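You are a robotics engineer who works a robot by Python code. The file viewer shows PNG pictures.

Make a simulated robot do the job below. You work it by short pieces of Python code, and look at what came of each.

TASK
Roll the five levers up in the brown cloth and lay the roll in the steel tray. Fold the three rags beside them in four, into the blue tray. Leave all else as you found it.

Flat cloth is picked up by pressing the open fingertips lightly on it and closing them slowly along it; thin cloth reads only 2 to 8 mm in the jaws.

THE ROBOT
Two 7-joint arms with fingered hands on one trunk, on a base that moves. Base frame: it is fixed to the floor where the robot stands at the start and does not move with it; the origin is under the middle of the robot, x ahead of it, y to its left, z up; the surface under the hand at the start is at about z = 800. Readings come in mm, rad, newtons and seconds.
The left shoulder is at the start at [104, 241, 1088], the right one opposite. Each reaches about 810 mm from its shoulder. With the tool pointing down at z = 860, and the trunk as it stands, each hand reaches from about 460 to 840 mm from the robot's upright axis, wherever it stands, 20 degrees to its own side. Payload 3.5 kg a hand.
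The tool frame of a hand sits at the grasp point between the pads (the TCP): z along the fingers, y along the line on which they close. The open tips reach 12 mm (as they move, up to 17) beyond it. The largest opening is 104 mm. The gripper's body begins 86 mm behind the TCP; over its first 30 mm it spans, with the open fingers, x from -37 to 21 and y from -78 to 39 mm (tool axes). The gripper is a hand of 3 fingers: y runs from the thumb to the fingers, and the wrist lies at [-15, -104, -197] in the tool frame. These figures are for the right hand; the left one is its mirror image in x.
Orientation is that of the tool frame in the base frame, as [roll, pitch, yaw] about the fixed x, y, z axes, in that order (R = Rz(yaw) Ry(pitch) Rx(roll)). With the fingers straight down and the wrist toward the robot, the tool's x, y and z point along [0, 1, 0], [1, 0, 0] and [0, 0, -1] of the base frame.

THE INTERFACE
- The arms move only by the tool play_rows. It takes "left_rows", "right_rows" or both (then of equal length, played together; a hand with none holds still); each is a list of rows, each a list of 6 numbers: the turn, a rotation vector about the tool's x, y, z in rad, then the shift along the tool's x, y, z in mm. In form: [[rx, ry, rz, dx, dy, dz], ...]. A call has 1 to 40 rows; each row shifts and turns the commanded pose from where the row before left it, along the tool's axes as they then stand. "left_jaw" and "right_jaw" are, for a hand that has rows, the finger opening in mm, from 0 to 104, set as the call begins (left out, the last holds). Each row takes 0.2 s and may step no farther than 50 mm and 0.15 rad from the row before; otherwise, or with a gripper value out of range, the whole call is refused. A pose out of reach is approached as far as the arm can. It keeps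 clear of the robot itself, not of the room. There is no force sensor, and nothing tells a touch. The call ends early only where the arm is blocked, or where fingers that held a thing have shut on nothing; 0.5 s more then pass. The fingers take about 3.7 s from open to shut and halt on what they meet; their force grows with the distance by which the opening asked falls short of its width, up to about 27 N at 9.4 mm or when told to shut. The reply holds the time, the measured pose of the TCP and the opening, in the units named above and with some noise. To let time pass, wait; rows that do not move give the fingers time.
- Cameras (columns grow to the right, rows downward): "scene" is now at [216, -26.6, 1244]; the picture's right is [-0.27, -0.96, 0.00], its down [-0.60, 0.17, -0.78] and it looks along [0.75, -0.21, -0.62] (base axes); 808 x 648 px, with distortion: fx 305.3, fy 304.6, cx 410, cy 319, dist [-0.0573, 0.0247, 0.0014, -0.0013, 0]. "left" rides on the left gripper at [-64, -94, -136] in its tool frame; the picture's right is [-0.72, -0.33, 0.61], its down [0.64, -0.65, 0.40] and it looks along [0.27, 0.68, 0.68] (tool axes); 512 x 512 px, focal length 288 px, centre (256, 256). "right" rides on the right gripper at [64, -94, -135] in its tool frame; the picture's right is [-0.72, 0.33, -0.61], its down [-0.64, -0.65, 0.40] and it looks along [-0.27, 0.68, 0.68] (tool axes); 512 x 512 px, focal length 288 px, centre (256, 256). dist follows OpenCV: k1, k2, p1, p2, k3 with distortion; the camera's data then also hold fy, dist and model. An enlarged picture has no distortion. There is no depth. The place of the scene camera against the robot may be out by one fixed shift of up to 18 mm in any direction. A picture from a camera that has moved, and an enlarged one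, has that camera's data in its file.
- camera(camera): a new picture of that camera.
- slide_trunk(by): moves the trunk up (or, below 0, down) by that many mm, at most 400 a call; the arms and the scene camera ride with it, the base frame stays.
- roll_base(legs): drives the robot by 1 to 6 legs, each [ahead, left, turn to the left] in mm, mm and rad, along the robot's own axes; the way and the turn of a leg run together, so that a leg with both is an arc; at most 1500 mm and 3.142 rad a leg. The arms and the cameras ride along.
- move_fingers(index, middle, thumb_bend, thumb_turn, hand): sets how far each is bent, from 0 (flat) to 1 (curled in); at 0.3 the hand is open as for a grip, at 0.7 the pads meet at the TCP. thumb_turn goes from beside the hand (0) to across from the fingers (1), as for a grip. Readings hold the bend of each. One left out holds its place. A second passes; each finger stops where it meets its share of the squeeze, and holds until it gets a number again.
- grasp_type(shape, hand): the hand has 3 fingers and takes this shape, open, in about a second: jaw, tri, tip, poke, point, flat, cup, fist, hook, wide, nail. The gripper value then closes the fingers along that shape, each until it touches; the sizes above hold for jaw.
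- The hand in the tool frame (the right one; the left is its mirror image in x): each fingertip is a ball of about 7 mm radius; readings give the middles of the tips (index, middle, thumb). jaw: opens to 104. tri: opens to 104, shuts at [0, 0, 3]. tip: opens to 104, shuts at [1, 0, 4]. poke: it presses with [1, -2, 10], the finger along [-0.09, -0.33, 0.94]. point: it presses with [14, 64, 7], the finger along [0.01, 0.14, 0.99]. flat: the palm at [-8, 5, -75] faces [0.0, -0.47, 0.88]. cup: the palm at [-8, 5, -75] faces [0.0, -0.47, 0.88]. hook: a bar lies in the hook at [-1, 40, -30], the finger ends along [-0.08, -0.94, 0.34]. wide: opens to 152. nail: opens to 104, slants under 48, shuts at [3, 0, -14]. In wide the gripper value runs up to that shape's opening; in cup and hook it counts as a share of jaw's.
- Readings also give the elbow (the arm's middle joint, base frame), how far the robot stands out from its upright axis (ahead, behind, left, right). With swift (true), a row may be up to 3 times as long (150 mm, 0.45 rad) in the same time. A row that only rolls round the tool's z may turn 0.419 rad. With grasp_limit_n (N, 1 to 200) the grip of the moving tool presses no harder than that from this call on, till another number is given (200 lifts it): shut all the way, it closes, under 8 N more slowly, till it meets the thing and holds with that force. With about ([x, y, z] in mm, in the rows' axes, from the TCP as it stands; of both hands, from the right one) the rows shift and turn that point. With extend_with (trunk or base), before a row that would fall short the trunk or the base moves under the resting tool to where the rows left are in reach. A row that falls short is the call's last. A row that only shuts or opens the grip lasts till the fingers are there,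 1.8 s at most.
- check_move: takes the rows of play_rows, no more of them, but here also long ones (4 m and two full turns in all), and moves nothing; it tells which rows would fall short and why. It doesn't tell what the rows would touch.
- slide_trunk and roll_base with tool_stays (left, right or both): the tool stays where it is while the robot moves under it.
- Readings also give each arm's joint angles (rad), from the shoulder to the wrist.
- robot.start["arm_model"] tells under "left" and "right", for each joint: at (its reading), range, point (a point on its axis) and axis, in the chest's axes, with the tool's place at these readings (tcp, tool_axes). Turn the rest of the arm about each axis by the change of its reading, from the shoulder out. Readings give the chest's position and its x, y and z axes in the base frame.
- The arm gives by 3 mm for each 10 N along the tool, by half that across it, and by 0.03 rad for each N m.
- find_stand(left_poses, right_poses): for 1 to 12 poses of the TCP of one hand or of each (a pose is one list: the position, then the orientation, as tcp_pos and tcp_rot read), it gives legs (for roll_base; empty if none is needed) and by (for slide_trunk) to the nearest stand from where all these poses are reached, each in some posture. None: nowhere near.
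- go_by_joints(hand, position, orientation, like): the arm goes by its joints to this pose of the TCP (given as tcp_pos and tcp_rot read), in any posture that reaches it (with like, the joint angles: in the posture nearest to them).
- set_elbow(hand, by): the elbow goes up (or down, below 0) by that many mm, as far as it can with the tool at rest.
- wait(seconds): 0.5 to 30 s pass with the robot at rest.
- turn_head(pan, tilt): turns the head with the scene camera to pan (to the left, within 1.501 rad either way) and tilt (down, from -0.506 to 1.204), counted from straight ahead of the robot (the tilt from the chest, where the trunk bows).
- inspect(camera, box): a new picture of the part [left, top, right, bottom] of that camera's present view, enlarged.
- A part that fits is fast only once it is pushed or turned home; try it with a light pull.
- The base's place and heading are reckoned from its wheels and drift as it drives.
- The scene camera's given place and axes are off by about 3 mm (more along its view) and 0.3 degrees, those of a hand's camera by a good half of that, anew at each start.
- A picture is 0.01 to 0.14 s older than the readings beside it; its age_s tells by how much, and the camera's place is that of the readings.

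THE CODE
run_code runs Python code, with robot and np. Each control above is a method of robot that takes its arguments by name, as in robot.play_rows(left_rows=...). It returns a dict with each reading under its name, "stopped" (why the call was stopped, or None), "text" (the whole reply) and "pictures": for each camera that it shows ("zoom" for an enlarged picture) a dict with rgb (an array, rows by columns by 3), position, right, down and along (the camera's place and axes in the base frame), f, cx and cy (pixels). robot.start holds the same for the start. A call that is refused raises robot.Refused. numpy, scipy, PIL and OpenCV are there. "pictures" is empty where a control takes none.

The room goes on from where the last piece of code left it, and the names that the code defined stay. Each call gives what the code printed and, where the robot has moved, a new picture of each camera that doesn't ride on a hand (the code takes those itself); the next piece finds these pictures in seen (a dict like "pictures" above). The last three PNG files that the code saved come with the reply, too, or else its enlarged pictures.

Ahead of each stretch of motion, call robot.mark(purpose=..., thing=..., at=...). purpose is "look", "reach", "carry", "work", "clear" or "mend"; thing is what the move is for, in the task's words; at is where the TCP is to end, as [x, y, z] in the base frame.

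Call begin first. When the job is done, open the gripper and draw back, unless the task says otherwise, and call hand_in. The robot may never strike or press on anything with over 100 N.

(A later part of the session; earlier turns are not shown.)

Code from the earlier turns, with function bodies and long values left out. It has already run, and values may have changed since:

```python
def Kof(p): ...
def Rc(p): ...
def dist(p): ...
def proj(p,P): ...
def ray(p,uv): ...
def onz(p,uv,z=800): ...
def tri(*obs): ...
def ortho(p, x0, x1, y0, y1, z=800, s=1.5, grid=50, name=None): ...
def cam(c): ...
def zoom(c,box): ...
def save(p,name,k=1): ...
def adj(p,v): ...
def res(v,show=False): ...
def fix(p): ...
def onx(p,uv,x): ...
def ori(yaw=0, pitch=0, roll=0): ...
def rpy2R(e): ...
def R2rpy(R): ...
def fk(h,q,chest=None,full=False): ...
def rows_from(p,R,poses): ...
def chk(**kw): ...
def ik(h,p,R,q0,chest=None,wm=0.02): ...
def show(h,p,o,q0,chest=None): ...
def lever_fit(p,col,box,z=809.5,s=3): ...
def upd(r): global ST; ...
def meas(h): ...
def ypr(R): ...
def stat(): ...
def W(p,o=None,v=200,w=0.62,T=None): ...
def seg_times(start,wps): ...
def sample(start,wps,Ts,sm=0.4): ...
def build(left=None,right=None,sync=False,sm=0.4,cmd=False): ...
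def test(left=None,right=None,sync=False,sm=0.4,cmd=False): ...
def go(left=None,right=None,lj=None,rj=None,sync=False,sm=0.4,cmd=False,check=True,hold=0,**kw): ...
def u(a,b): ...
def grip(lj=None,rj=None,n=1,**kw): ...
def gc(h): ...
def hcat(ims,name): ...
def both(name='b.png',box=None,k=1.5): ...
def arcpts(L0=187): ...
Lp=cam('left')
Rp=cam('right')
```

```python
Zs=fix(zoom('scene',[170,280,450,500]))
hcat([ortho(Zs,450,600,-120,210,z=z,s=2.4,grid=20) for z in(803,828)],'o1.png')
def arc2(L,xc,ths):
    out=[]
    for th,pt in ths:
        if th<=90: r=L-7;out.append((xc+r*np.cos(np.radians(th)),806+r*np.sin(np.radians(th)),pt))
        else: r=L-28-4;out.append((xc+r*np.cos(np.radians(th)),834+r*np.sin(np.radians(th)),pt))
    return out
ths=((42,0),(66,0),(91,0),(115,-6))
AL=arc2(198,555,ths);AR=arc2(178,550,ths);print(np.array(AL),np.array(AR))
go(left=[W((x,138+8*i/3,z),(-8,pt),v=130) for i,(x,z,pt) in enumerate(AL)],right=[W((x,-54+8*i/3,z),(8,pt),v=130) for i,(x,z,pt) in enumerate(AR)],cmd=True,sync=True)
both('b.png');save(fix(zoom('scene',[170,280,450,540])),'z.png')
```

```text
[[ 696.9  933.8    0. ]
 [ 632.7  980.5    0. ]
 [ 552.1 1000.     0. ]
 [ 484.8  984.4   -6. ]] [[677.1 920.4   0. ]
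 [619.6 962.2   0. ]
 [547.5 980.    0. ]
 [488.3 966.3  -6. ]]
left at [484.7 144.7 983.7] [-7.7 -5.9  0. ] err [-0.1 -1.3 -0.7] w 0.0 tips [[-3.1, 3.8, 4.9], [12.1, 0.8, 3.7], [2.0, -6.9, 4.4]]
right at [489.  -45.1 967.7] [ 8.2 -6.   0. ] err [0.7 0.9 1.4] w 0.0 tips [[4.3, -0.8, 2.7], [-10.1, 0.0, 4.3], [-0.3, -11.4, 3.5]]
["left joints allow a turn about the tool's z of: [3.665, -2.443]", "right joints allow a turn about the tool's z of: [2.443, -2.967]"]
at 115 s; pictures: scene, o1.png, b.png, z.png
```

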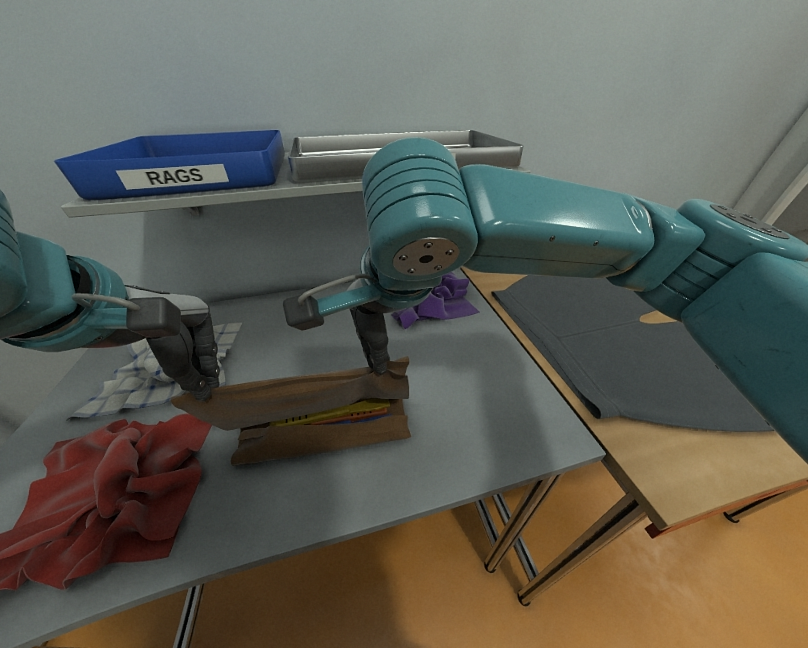

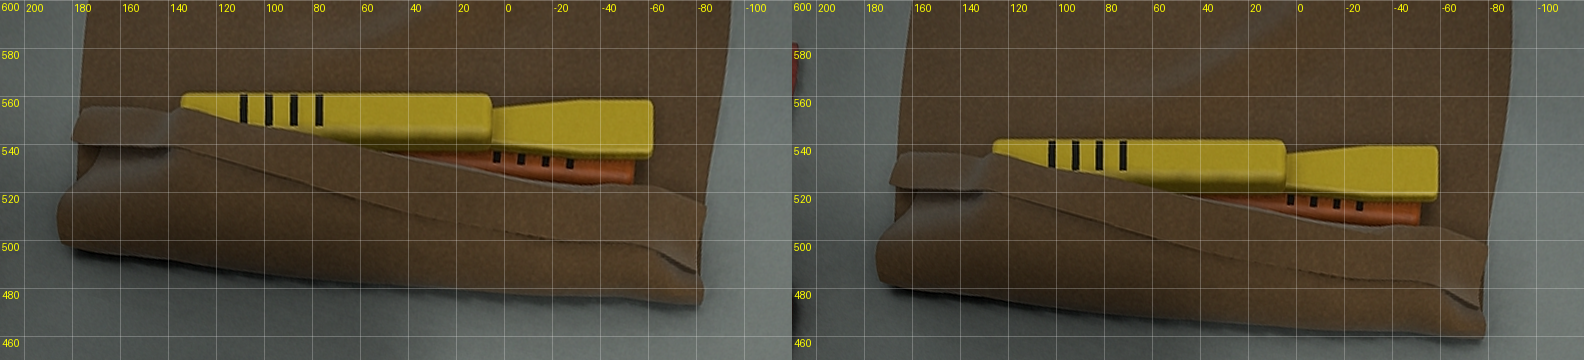

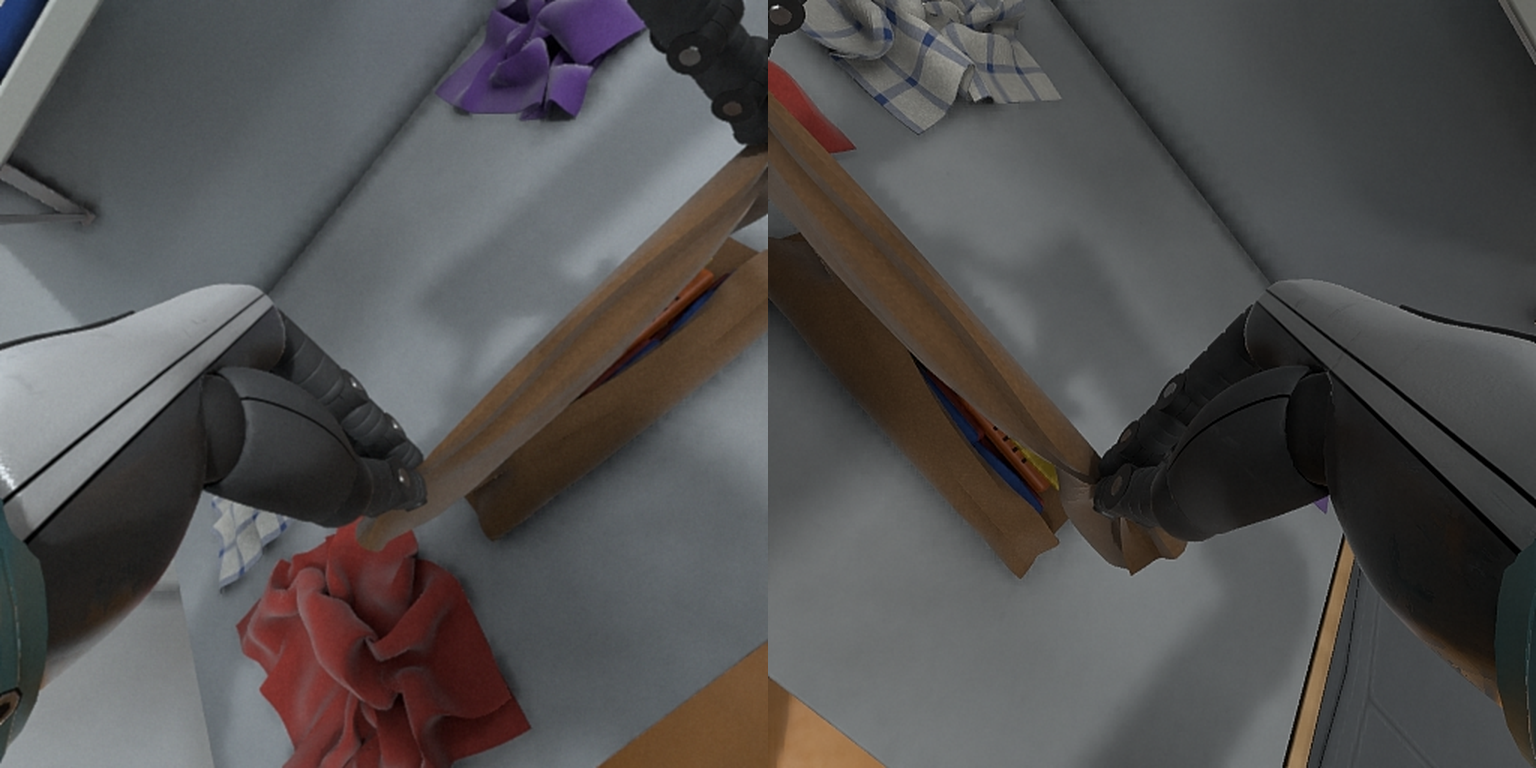

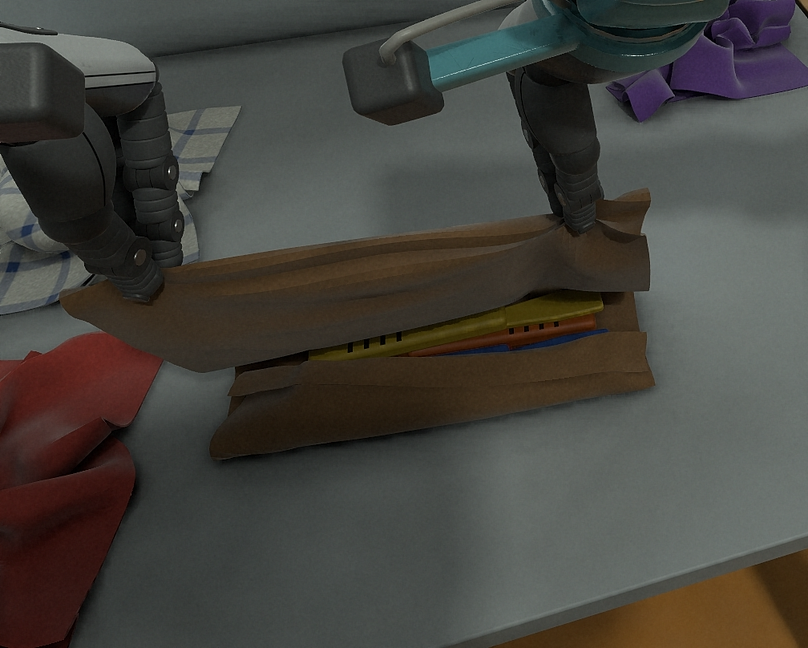

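```python
save(zoom('right',[40,200,280,400]),'r.png',2)
save(zoom('left',[290,130,512,370]),'l.png',2)
save(zoom('scene',[225,385,425,475]),'z.png',1.5)
```

```text
at 115 s; pictures: r.png, l.png, z.png
```

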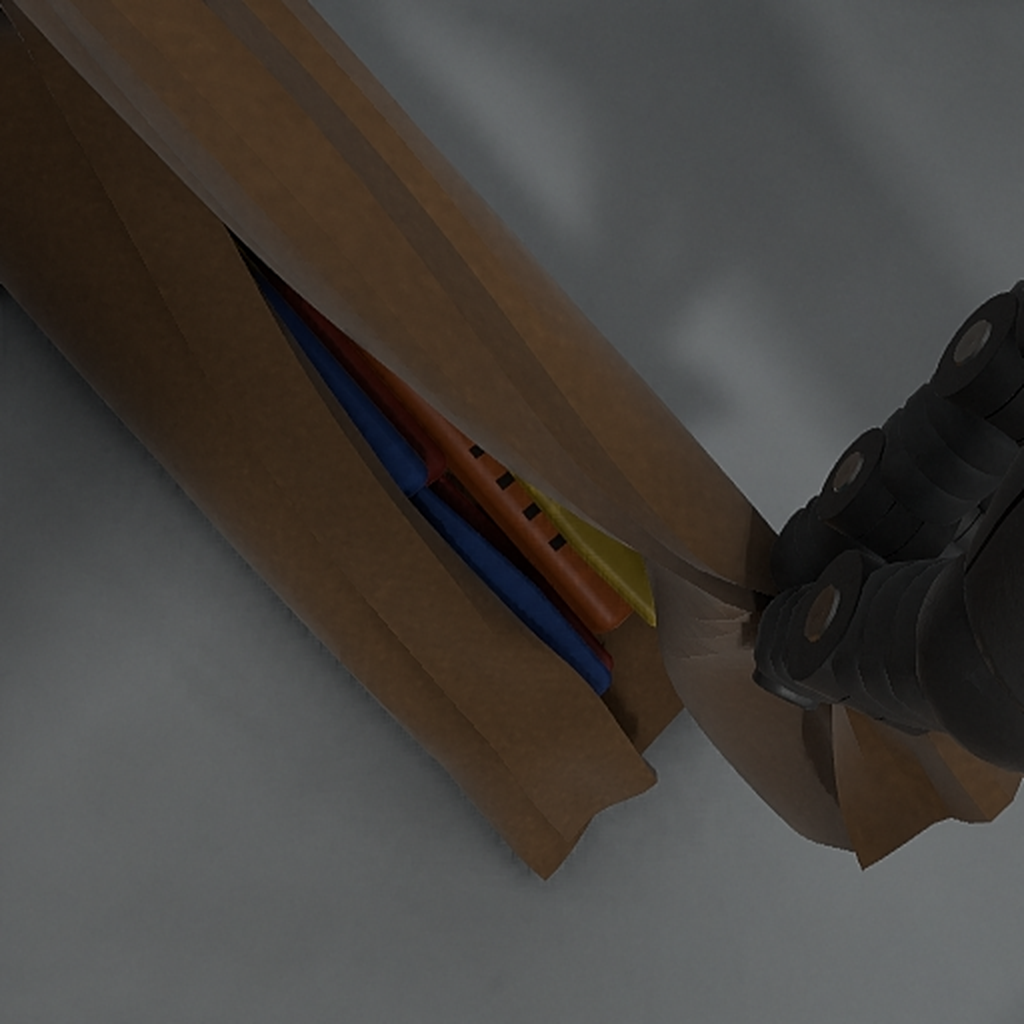

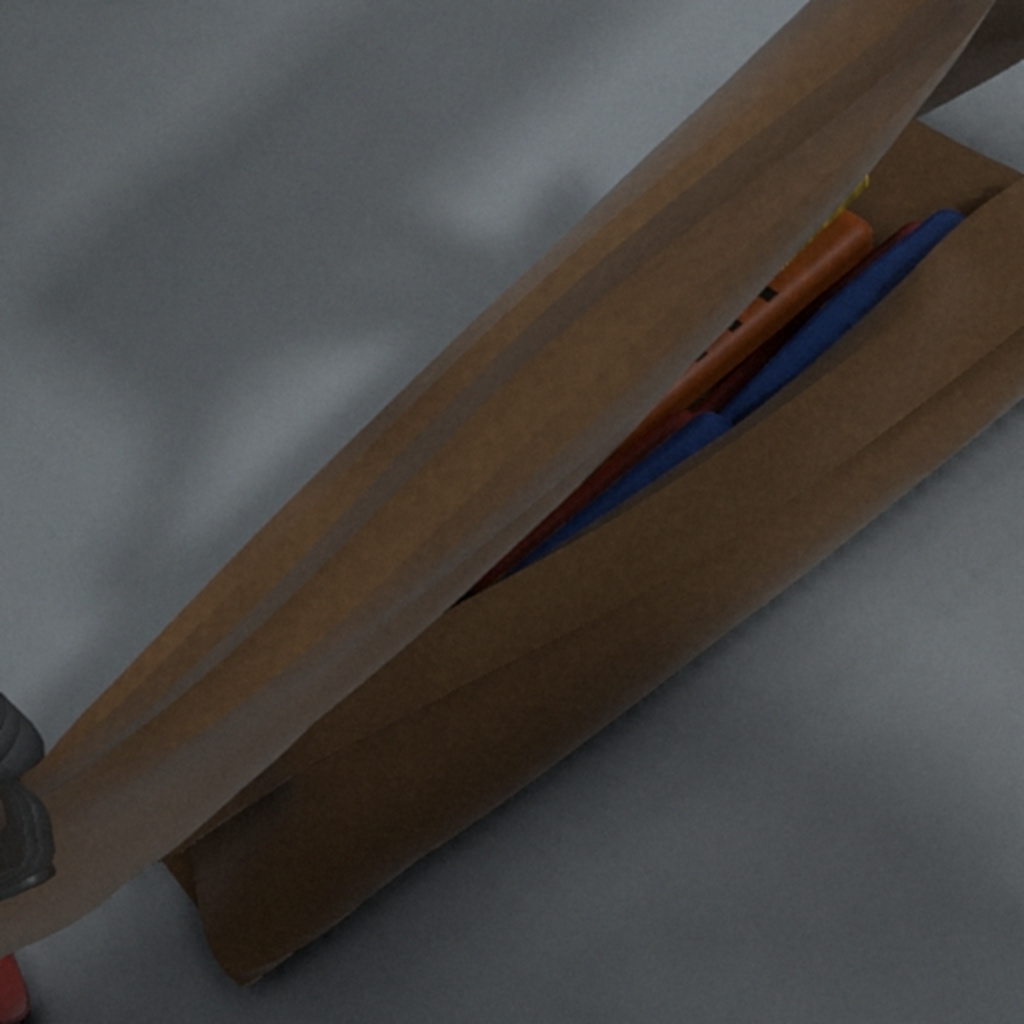

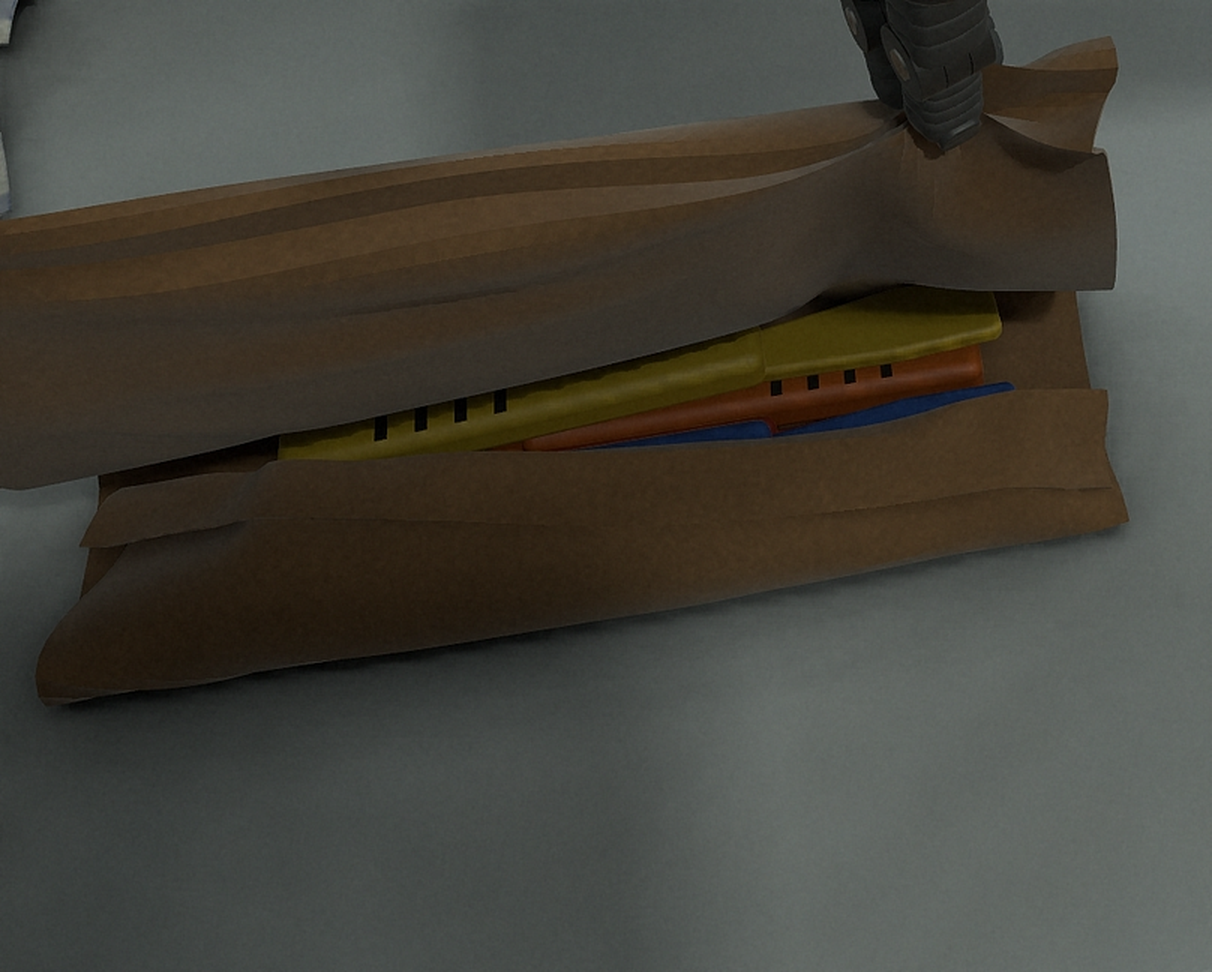

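```python
Zs=fix(zoom('scene',[225,385,425,475]));Zr=zoom('right',[40,200,280,400])
print('orange mark',tri((Zs,(886/1.5,370/1.5)),(Zr,(557/2,543/2))),onz(Zs,[(886/1.5,370/1.5)],815))
print('yellow marks',onz(Zs,[(380/1.5,428/1.5),(500/1.5,401/1.5)],828),'blade corner',onz(Zs,[(1002/1.5,333/1.5)],823))
print('near side',onz(Zs,[(50/1.5,705/1.5),(600/1.5,620/1.5),(1128/1.5,520/1.5)],804))
print('far loop',onz(Zs,[(1075/1.5,295/1.5),(100/1.5,478/1.5)],802))
```

```text
orange mark (array([521.3, -29.1, 813.4]), array([0.4, 0.4])) [[520.  -28.7 815. ]]
yellow marks [[529.1 100.3 828. ]
 [529.   70.4 828. ]] blade corner [[517.5 -61.  823. ]]
near side [[489.8 180.2 804. ]
 [475.6  52.  804. ]
 [465.7 -82.1 804. ]]
far loop [[539.3 -87.  802. ]
 [552.8 178.6 802. ]]
at 115 s; pictures: 216_zoom.png, 217_zoom.png
```

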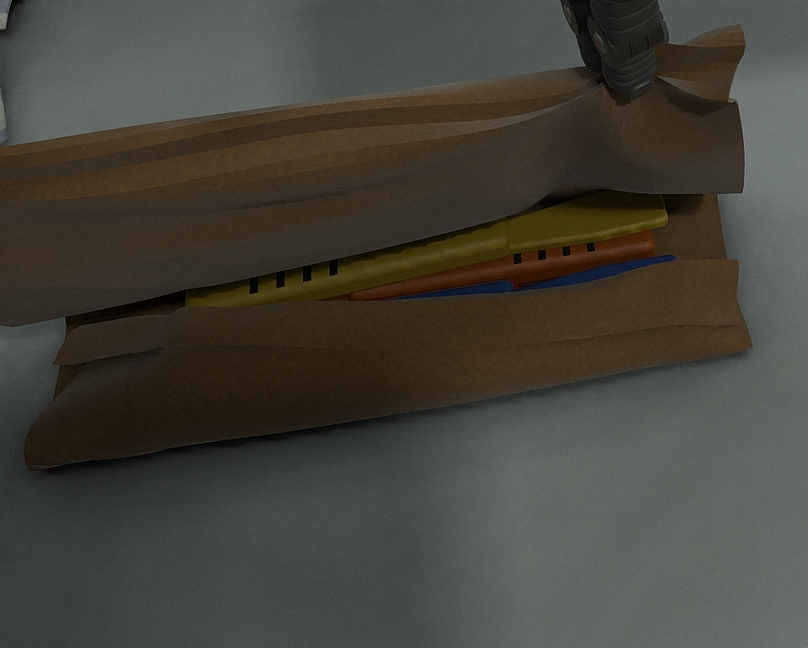

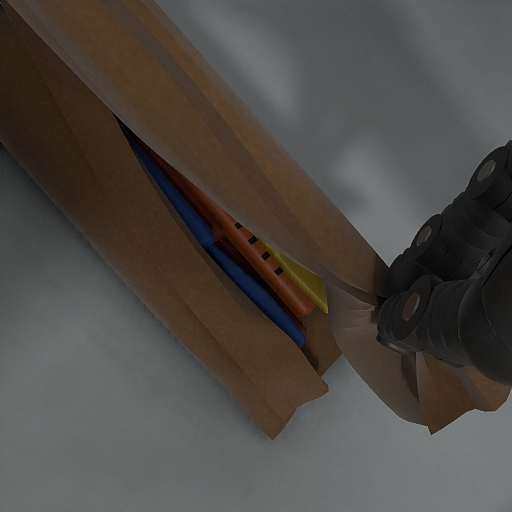

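```python
def arc3(r,ths): return [(540+r*np.cos(np.radians(t)),832+r*np.sin(np.radians(t)),pt) for t,pt in ths]
for pts in ((-15,-30,-38),(-20,-35,-42)):
    AL=arc3(174,zip((125,143,162),pts));AR=arc3(162,zip((125,143,162),pts))
    AL.append((378,820,pts[2]));AR.append((385,820,pts[2]))
    print(np.array(AL),np.array(AR))
    lw=[W((x,150,z),(-8,pt),v=100) for x,z,pt in AL];rw=[W((x,-40,z),(8,pt),v=100) for x,z,pt in AR]
    print(test(left=lw,right=rw,sync=True,cmd=True))
stat()
```

```text
[[440.2 974.5 -15. ]
 [401.  936.7 -30. ]
 [374.5 885.8 -38. ]
 [378.  820.  -38. ]] [[447.1 964.7 -15. ]
 [410.6 929.5 -30. ]
 [385.9 882.1 -38. ]
 [385.  820.  -38. ]]
every row is in reach
[[440.2 974.5 -20. ]
 [401.  936.7 -35. ]
 [374.5 885.8 -42. ]
 [378.  820.  -42. ]] [[447.1 964.7 -20. ]
 [410.6 929.5 -35. ]
 [385.9 882.1 -42. ]
 [385.  820.  -42. ]]
every row is in reach
left [484.7 144.7 983.7] [-7.7 -5.9  0. ] w 0.0 tips [[-3.1, 3.8, 4.9], [12.1, 0.8, 3.7], [2.0, -6.9, 4.4]] q [1.759, 0.738, -1.131, 2.162, 1.241, -1.749, 1.173] elb [345.0, 424.0, 1088.0]
right [489.  -45.1 967.7] [ 8.2 -6.   0. ] w 0.0 tips [[4.3, -0.8, 2.7], [-10.1, 0.0, 4.3], [-0.3, -11.4, 3.5]] q [1.873, 0.44, -1.337, 2.016, 1.196, -1.691, 1.365] elb [388.0, -344.0, 1112.0]
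t 114.6 base [1.8, -1.3, 0.0] chest [84.9, 0.0, 1092.6] [0.9718, 0.0, -0.236] trunk [-186.0, 568.0]
at 115 s; pictures: scene
```

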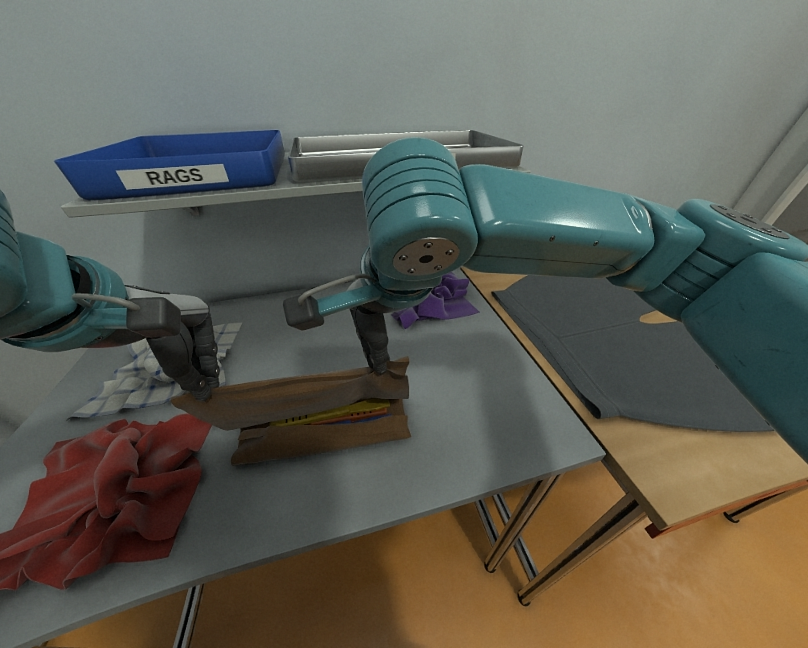

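```python
AL=arc3(174,zip((125,143),(-15,-28)));AR=arc3(162,zip((125,143),(-15,-28)))
go(left=[W((x,150,z),(-8,pt),v=100) for x,z,pt in AL],right=[W((x,-40,z),(8,pt),v=100) for x,z,pt in AR],sync=True,cmd=True)
both('b.png');save(fix(zoom('scene',[100,320,460,600])),'z.png')
```

```text
left at [400.8 148.8 936.1] [ -7.8 -28.1  -0.1] err [-0.2 -1.2 -0.6] w 0.0 tips [[-3.1, 3.8, 4.9], [12.3, 1.7, 4.1], [2.0, -6.9, 4.4]]
right at [411.3 -39.3 931.2] [  8.2 -28.2   0.3] err [0.7 0.7 1.7] w 0.0 tips [[4.3, -0.8, 2.7], [-10.1, 0.0, 4.3], [-0.7, -9.9, 4.1]]
["left joints allow a turn about the tool's z of: [3.491, -2.443]", "right joints allow a turn about the tool's z of: [2.094, -2.793]"]
at 119 s; pictures: scene, b.png, z.png
```

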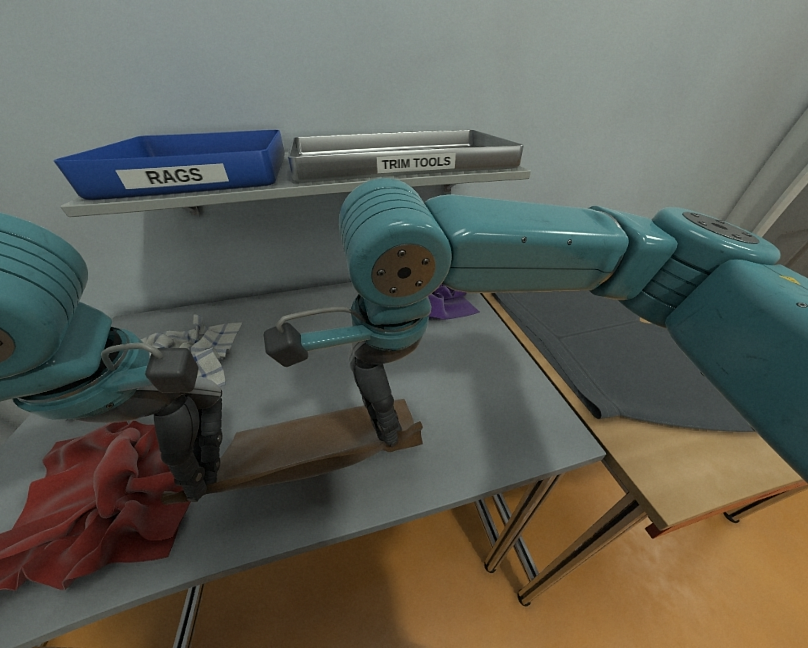

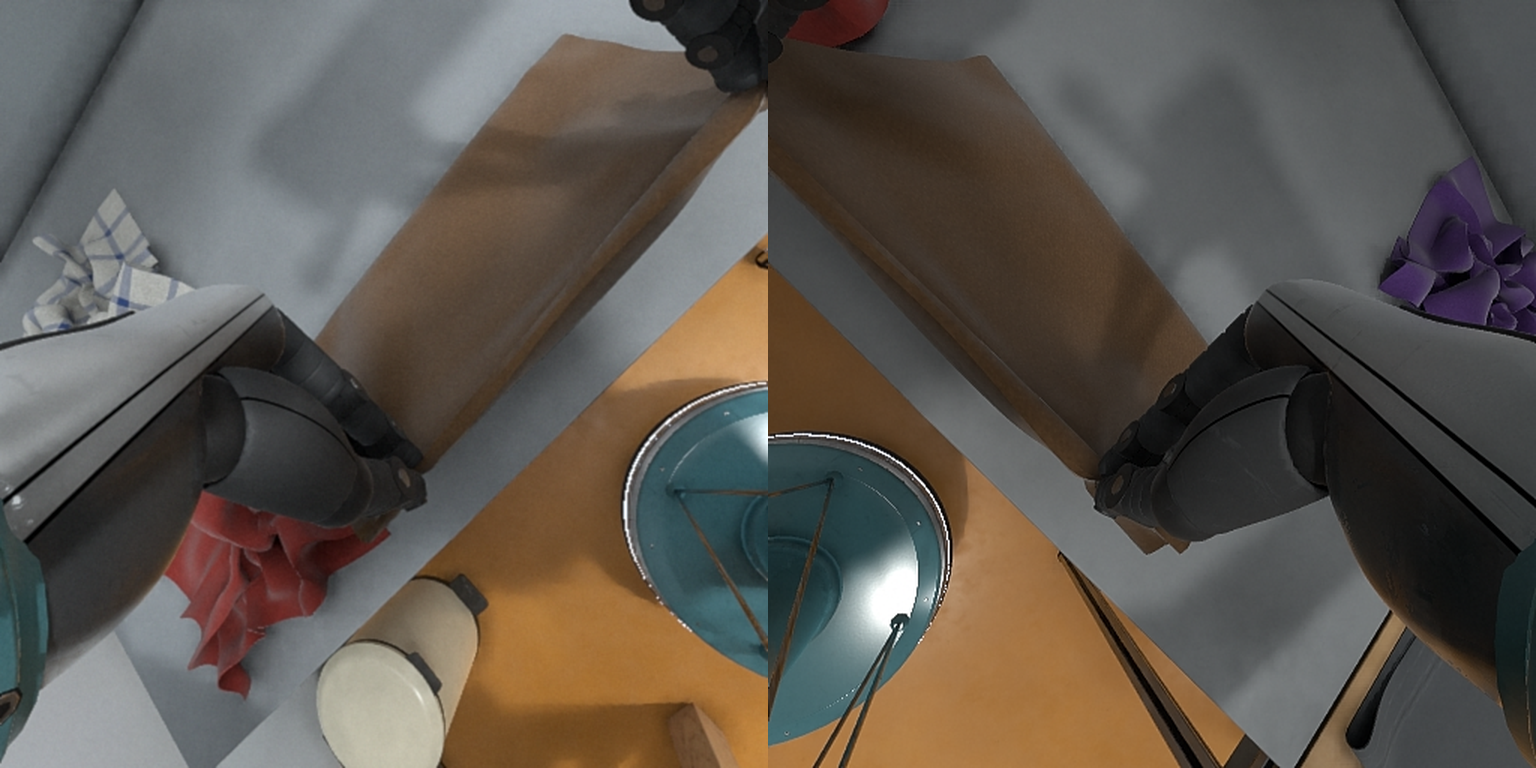

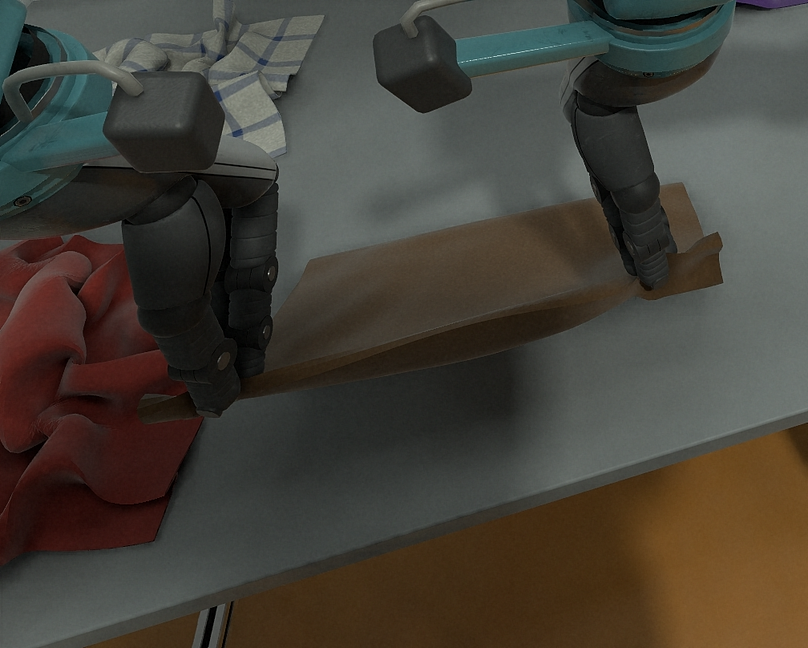

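```python
FL=cam('left');FR=cam('right')
robot.mark(purpose='work',thing='brown cloth, laying its end down',at=[385,-40,822])
go(left=[W((376,150,884),(-8,-35),v=100),W((376,150,822),(-8,-33),v=80)],right=[W((386,-40,880),(8,-35),v=100),W((385,-40,821),(8,-33),v=80)],sync=True,cmd=True)
save(fix(zoom('scene',[140,350,460,600])),'z0.png')
robot.mark(purpose='clear',thing='brown cloth',at=[430,-50,885])
grip(lj=22,rj=22)
go(left=[W((380,150,860),v=100),W((440,150,885),(-8,-20))],right=[W((388,-40,860),v=100),W((440,-50,885),(8,-20))],sync=True,cmd=True,lj=60,rj=60)
both('b.png');save(fix(zoom('scene',[140,350,460,600])),'z.png')
```

```text
left at [375.4 148.5 821.2] [ -7.7 -32.9  -0.3] err [-0.6 -1.5 -0.8] w 0.0 tips [[-3.1, 3.8, 4.9], [12.3, 1.7, 4.1], [2.0, -6.9, 4.4]]
right at [385.5 -39.5 822.5] [  8.1 -33.5  -0. ] err [0.5 0.5 1.5] w 0.0 tips [[4.3, -0.8, 2.7], [-10.1, 0.0, 4.3], [-0.7, -9.9, 4.1]]
["left joints allow a turn about the tool's z of: [3.84, -2.443]", "right joints allow a turn about the tool's z of: [2.269, -2.967]"]
left grip w 23.1 at [375.3 148.8 821.2] tips [[-6.0, 18.1, 3.9], [11.2, 17.9, 2.5], [-0.3, -18.8, 3.4]] t 122.4
right grip w 21.8 at [385.5 -39.8 822.5] tips [[5.9, 17.7, 3.1], [-10.6, 19.2, 3.8], [-0.3, -19.4, 2.9]] t 122.4
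left at [439.4 149.3 884.5] [ -7.7 -20.   -0.2] err [-0.6 -0.7 -0.5] w 58.3 tips [[-6.1, 37.8, 4.5], [10.4, 36.8, 3.8], [0.4, -38.2, 3.7]]
right at [440.5 -50.2 885.9] [  7.9 -20.3   0. ] err [ 0.5 -0.2  0.9] w 59.2 tips [[6.2, 37.3, 3.6], [-11.1, 37.3, 3.5], [-0.4, -37.8, 2.9]]
["left joints allow a turn about the tool's z of: [3.665, -2.443]", "right joints allow a turn about the tool's z of: [2.443, -3.142]"]
at 124 s; pictures: scene, z0.png, b.png, z.png
```

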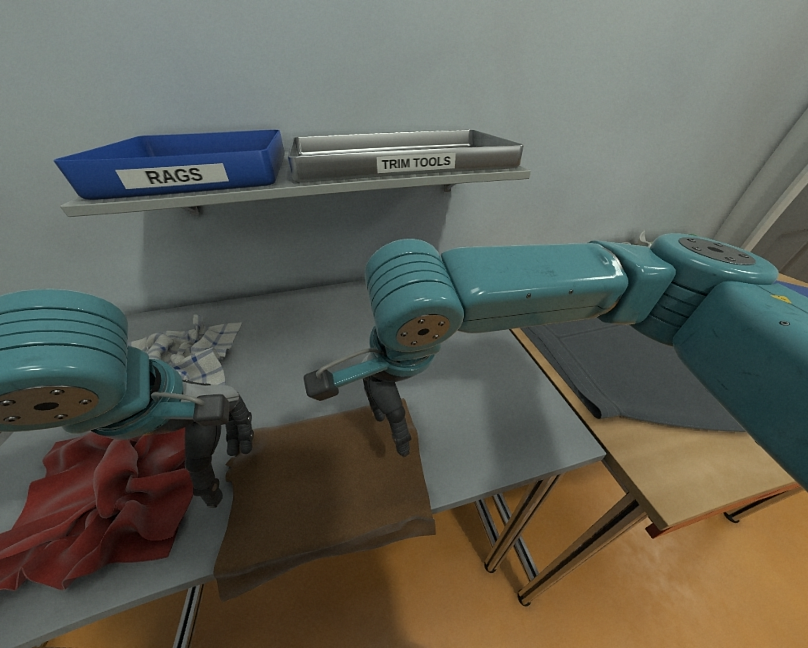

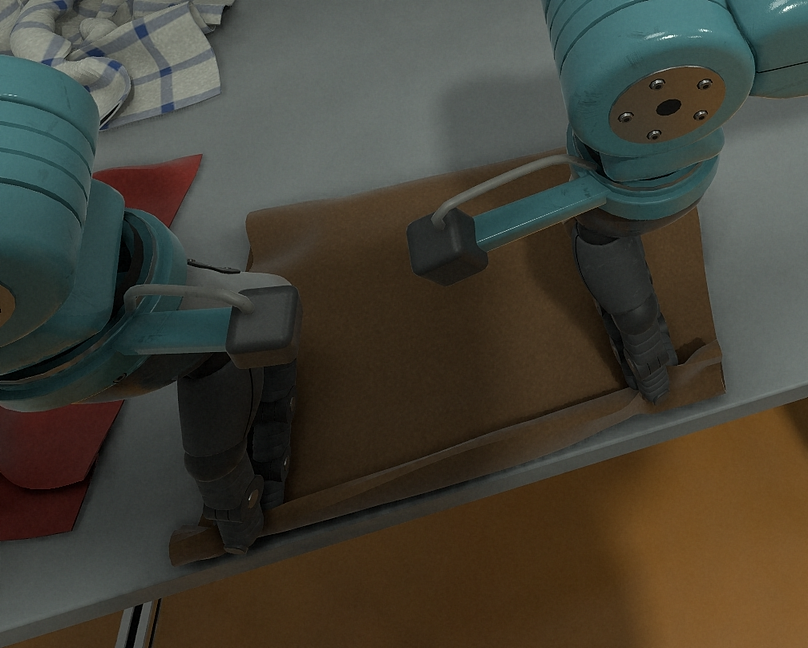

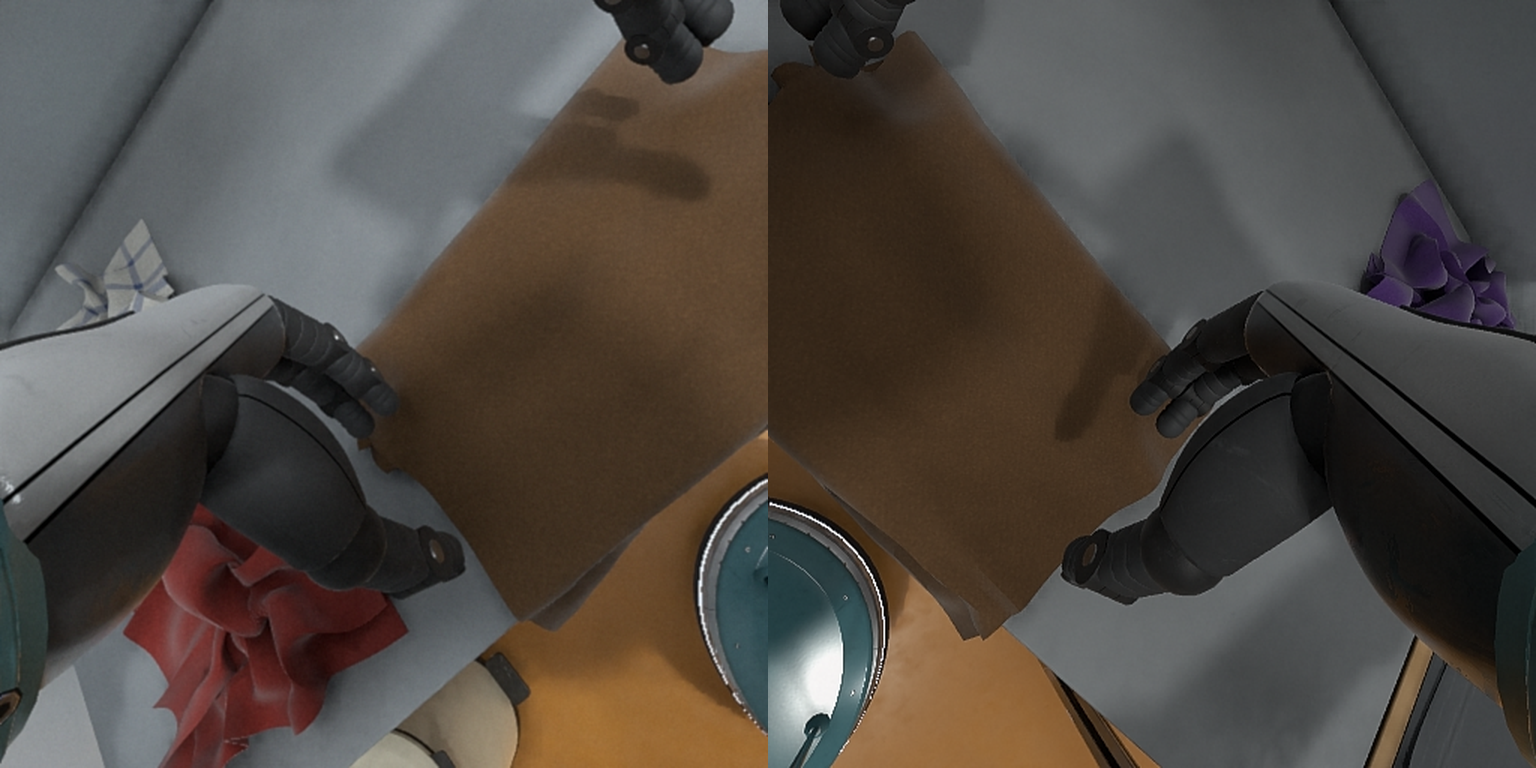

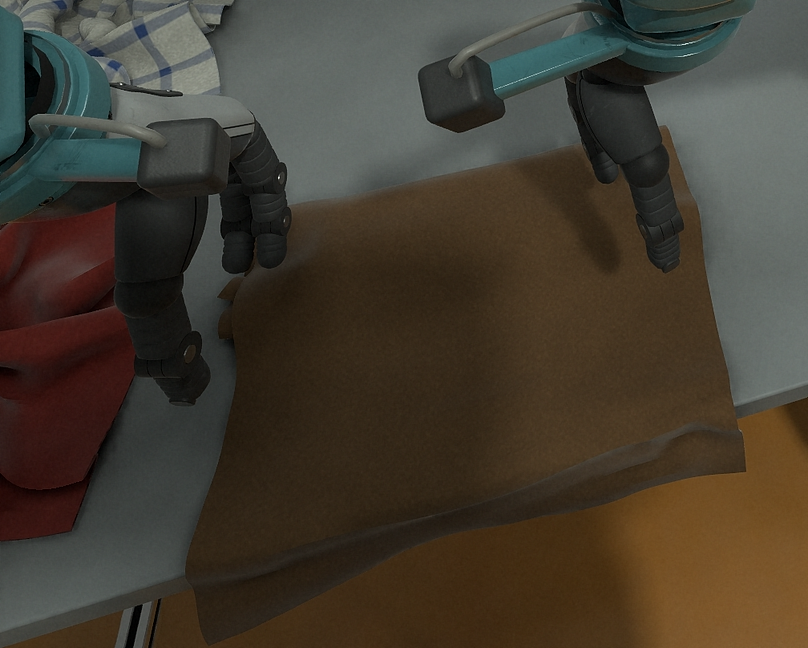

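```python
Zs=fix(zoom('scene',[140,350,460,600]));Lp=cam('left');Rp=cam('right')
hcat([ortho(p,320,600,-130,230,z=812,s=1.5,grid=20) for p in(Zs,Lp,Rp)],'o1.png')
S=fix(cam('scene'))
hcat([ortho(p,-400,1100,-900,1000,z=0,s=0.27,grid=200) for p in(S,FL,FR)],'o2.png')
save(zoom('scene',[205,430,285,500]),'z.png')
```

```text
at 124 s; pictures: o1.png, o2.png, z.png
```

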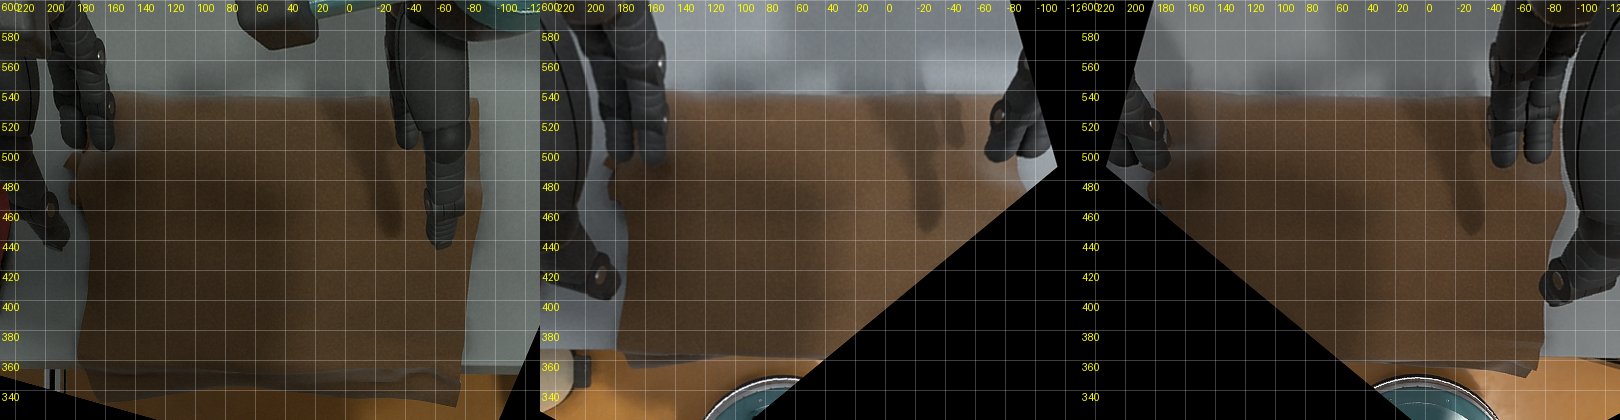

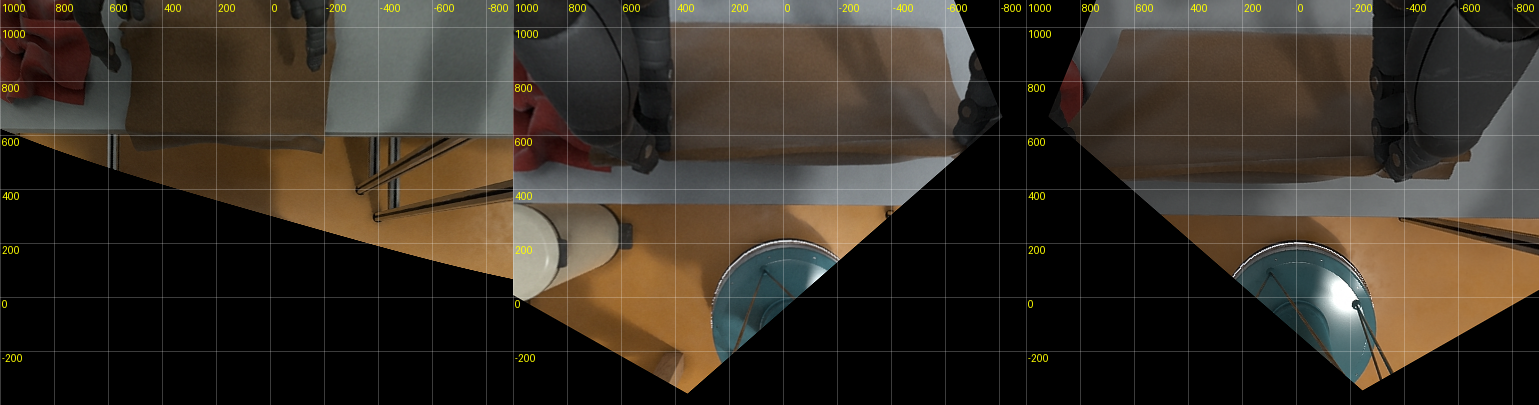

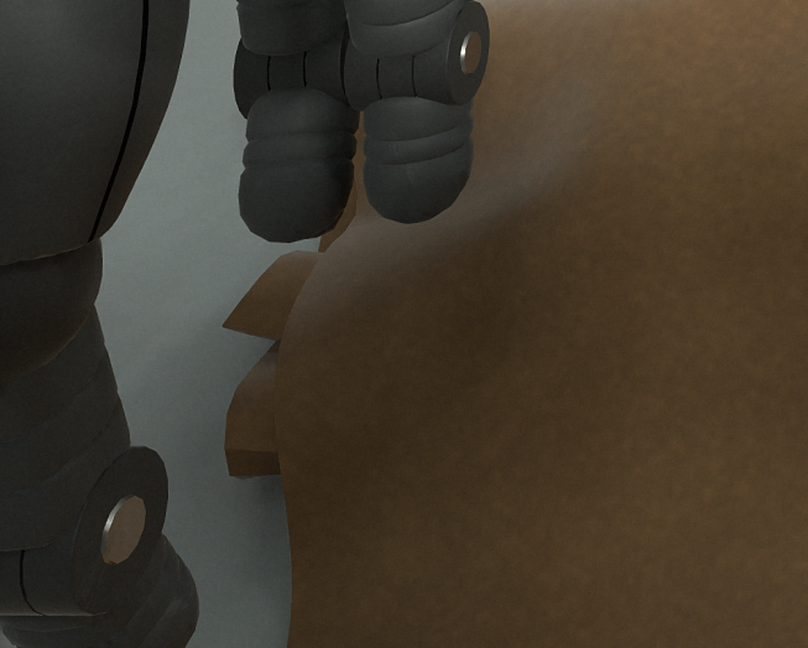

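```python
robot.mark(purpose='reach',thing='wrapped levers',at=[499,-20,814])
lw=[W((499,102,872),(-17,0),v=100),W((499,102,845),v=60)];rw=[W((499,-20,872),(17,0),v=100),W((499,-20,845),v=60)]
full=[(499,814),(510,880),(628,962),(478,817)]
print(test(left=lw+[W((x,102,z)) for x,z in full],right=rw+[W((x,-20,z)) for x,z in full],sync=True))
go(left=lw,right=rw,sync=True,lj=82,rj=82)
both('b.png');Lp=cam('left');Rp=cam('right');Zs=fix(zoom('scene',[140,350,460,600]))
hcat([ortho(p,400,600,-130,230,z=822,s=2.2,grid=20) for p in(Lp,Rp)],'o1.png')
```

```text
every row is in reach
left at [498.6 101.8 845. ] [-17.2   0.2   0.1] err [-0.4 -0.2  0. ] w 82.5 tips [[-5.3, 48.4, 4.0], [10.6, 47.6, 3.3], [-1.0, -49.4, 3.1]]
right at [499.2 -19.7 845. ] [17.3 -0.1 -0. ] err [0.2 0.3 0. ] w 83.4 tips [[6.6, 47.0, 3.6], [-10.9, 48.2, 3.7], [1.0, -49.0, 3.2]]
["left joints allow a turn about the tool's z of: [3.84, -1.92]", "right joints allow a turn about the tool's z of: [1.92, -3.84]"]
at 127 s; pictures: scene, b.png, o1.png
```

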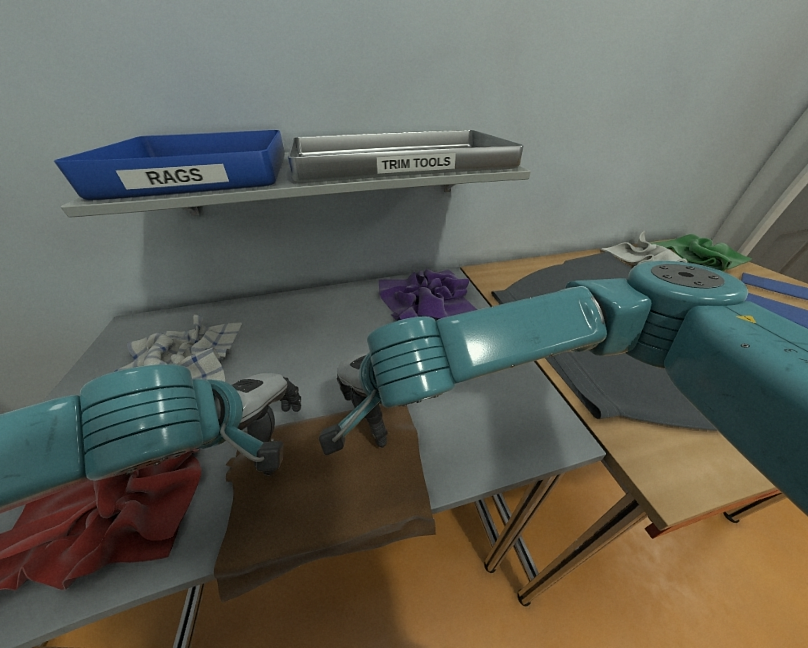

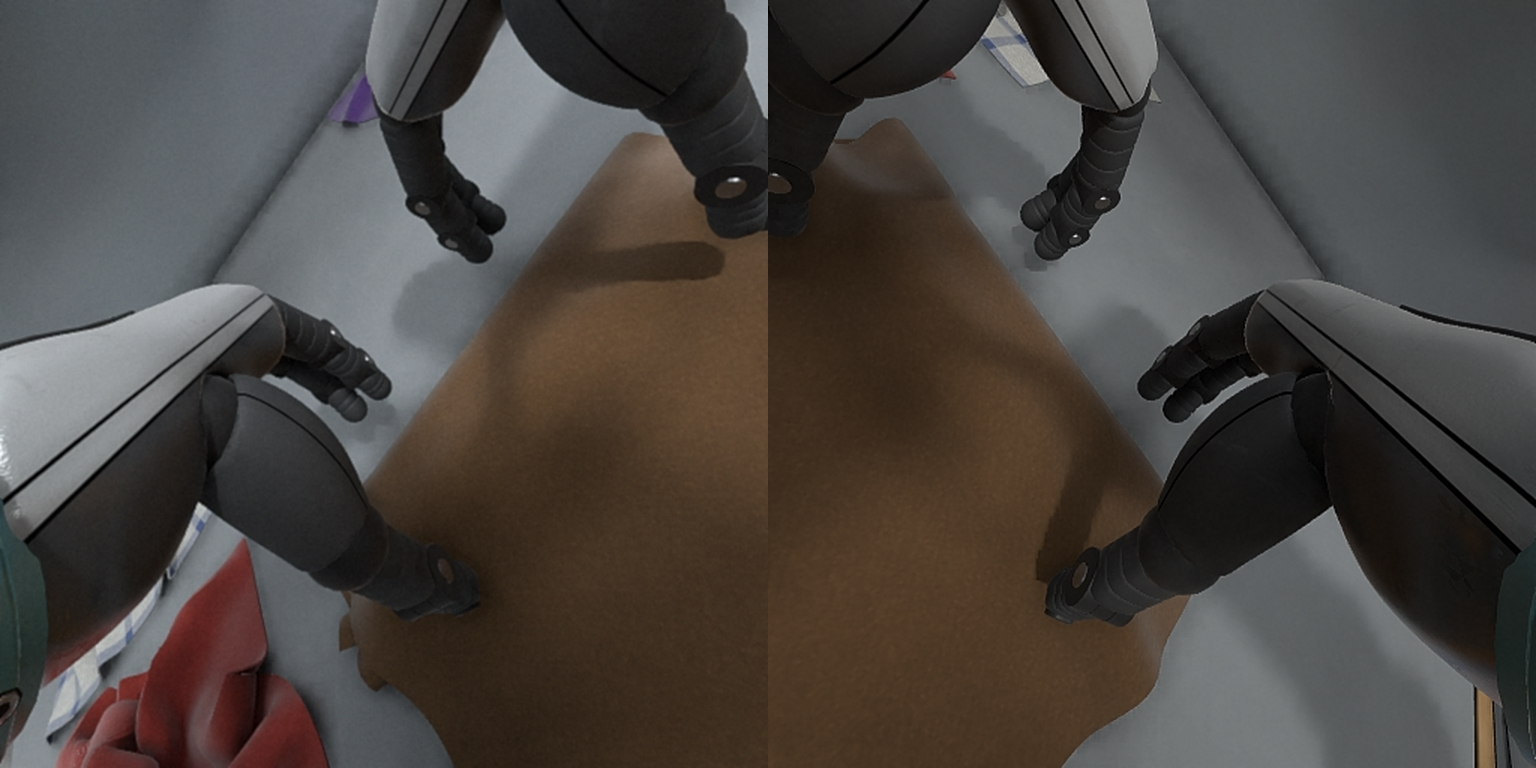

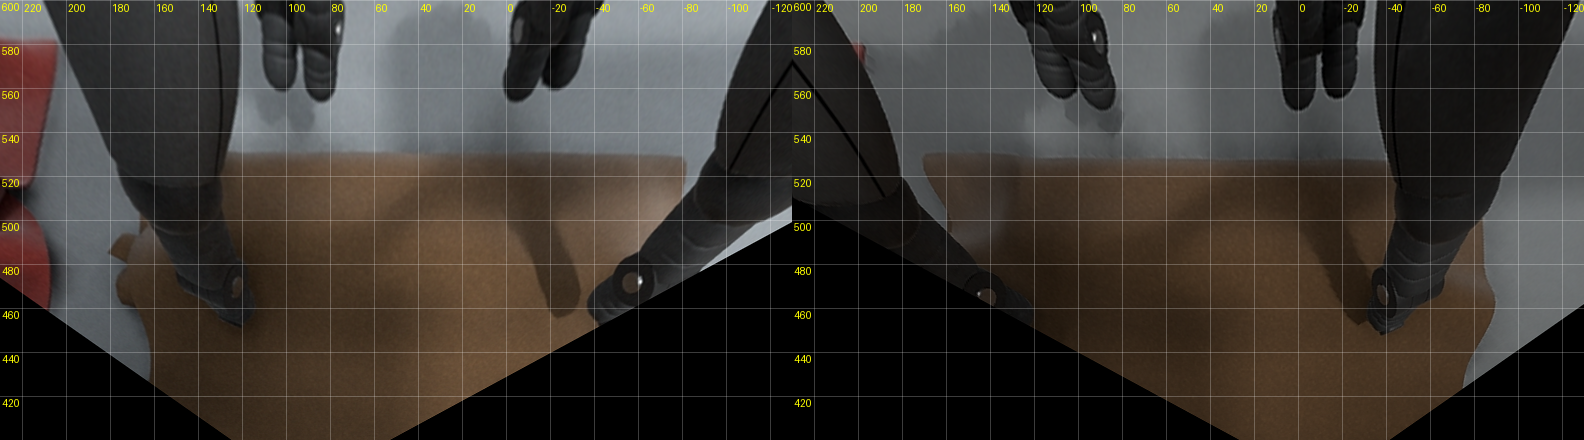

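```python
go(left=[W((498,100,814.5),v=45)],right=[W((497,-20,814.5),v=45)],sync=True)
both('b0.png')
grip(lj=0,rj=0,grasp_limit_n=12);print(gc('left'),gc('right'))
both('b.png');save(fix(zoom('scene',[140,350,460,600])),'z.png')
```

```text
left at [498.6 100.  814.2] [-17.2   0.1   0.1] err [ 0.6  0.  -0.3] w 82.5 tips [[-5.3, 48.4, 4.0], [10.6, 47.6, 3.3], [-1.0, -49.4, 3.1]]
right at [496.7 -19.4 815.1] [17.3 -0.2  0. ] err [-0.3  0.6  0.6] w 83.4 tips [[6.6, 47.0, 3.6], [-10.9, 48.2, 3.7], [1.0, -49.0, 3.2]]
["left joints allow a turn about the tool's z of: [3.84, -1.92]", "right joints allow a turn about the tool's z of: [1.92, -3.84]"]
left grip w 36.7 at [498.4  99.4 816.9] tips [[-6.2, 22.0, 3.8], [10.6, 20.2, 3.7], [-1.1, -32.7, 2.5]] t 131.1
right grip w 50.4 at [496.6 -19.3 816.1] tips [[4.8, 27.1, 3.9], [-11.4, 21.5, 4.9], [2.4, -42.8, 3.0]] t 131.1
(np.float64(-5.800000000000001), np.float64(39.800000000000004)) (np.float64(-9.249999999999998), np.float64(53.099999999999994))
at 133 s; pictures: scene, b0.png, b.png, z.png
```

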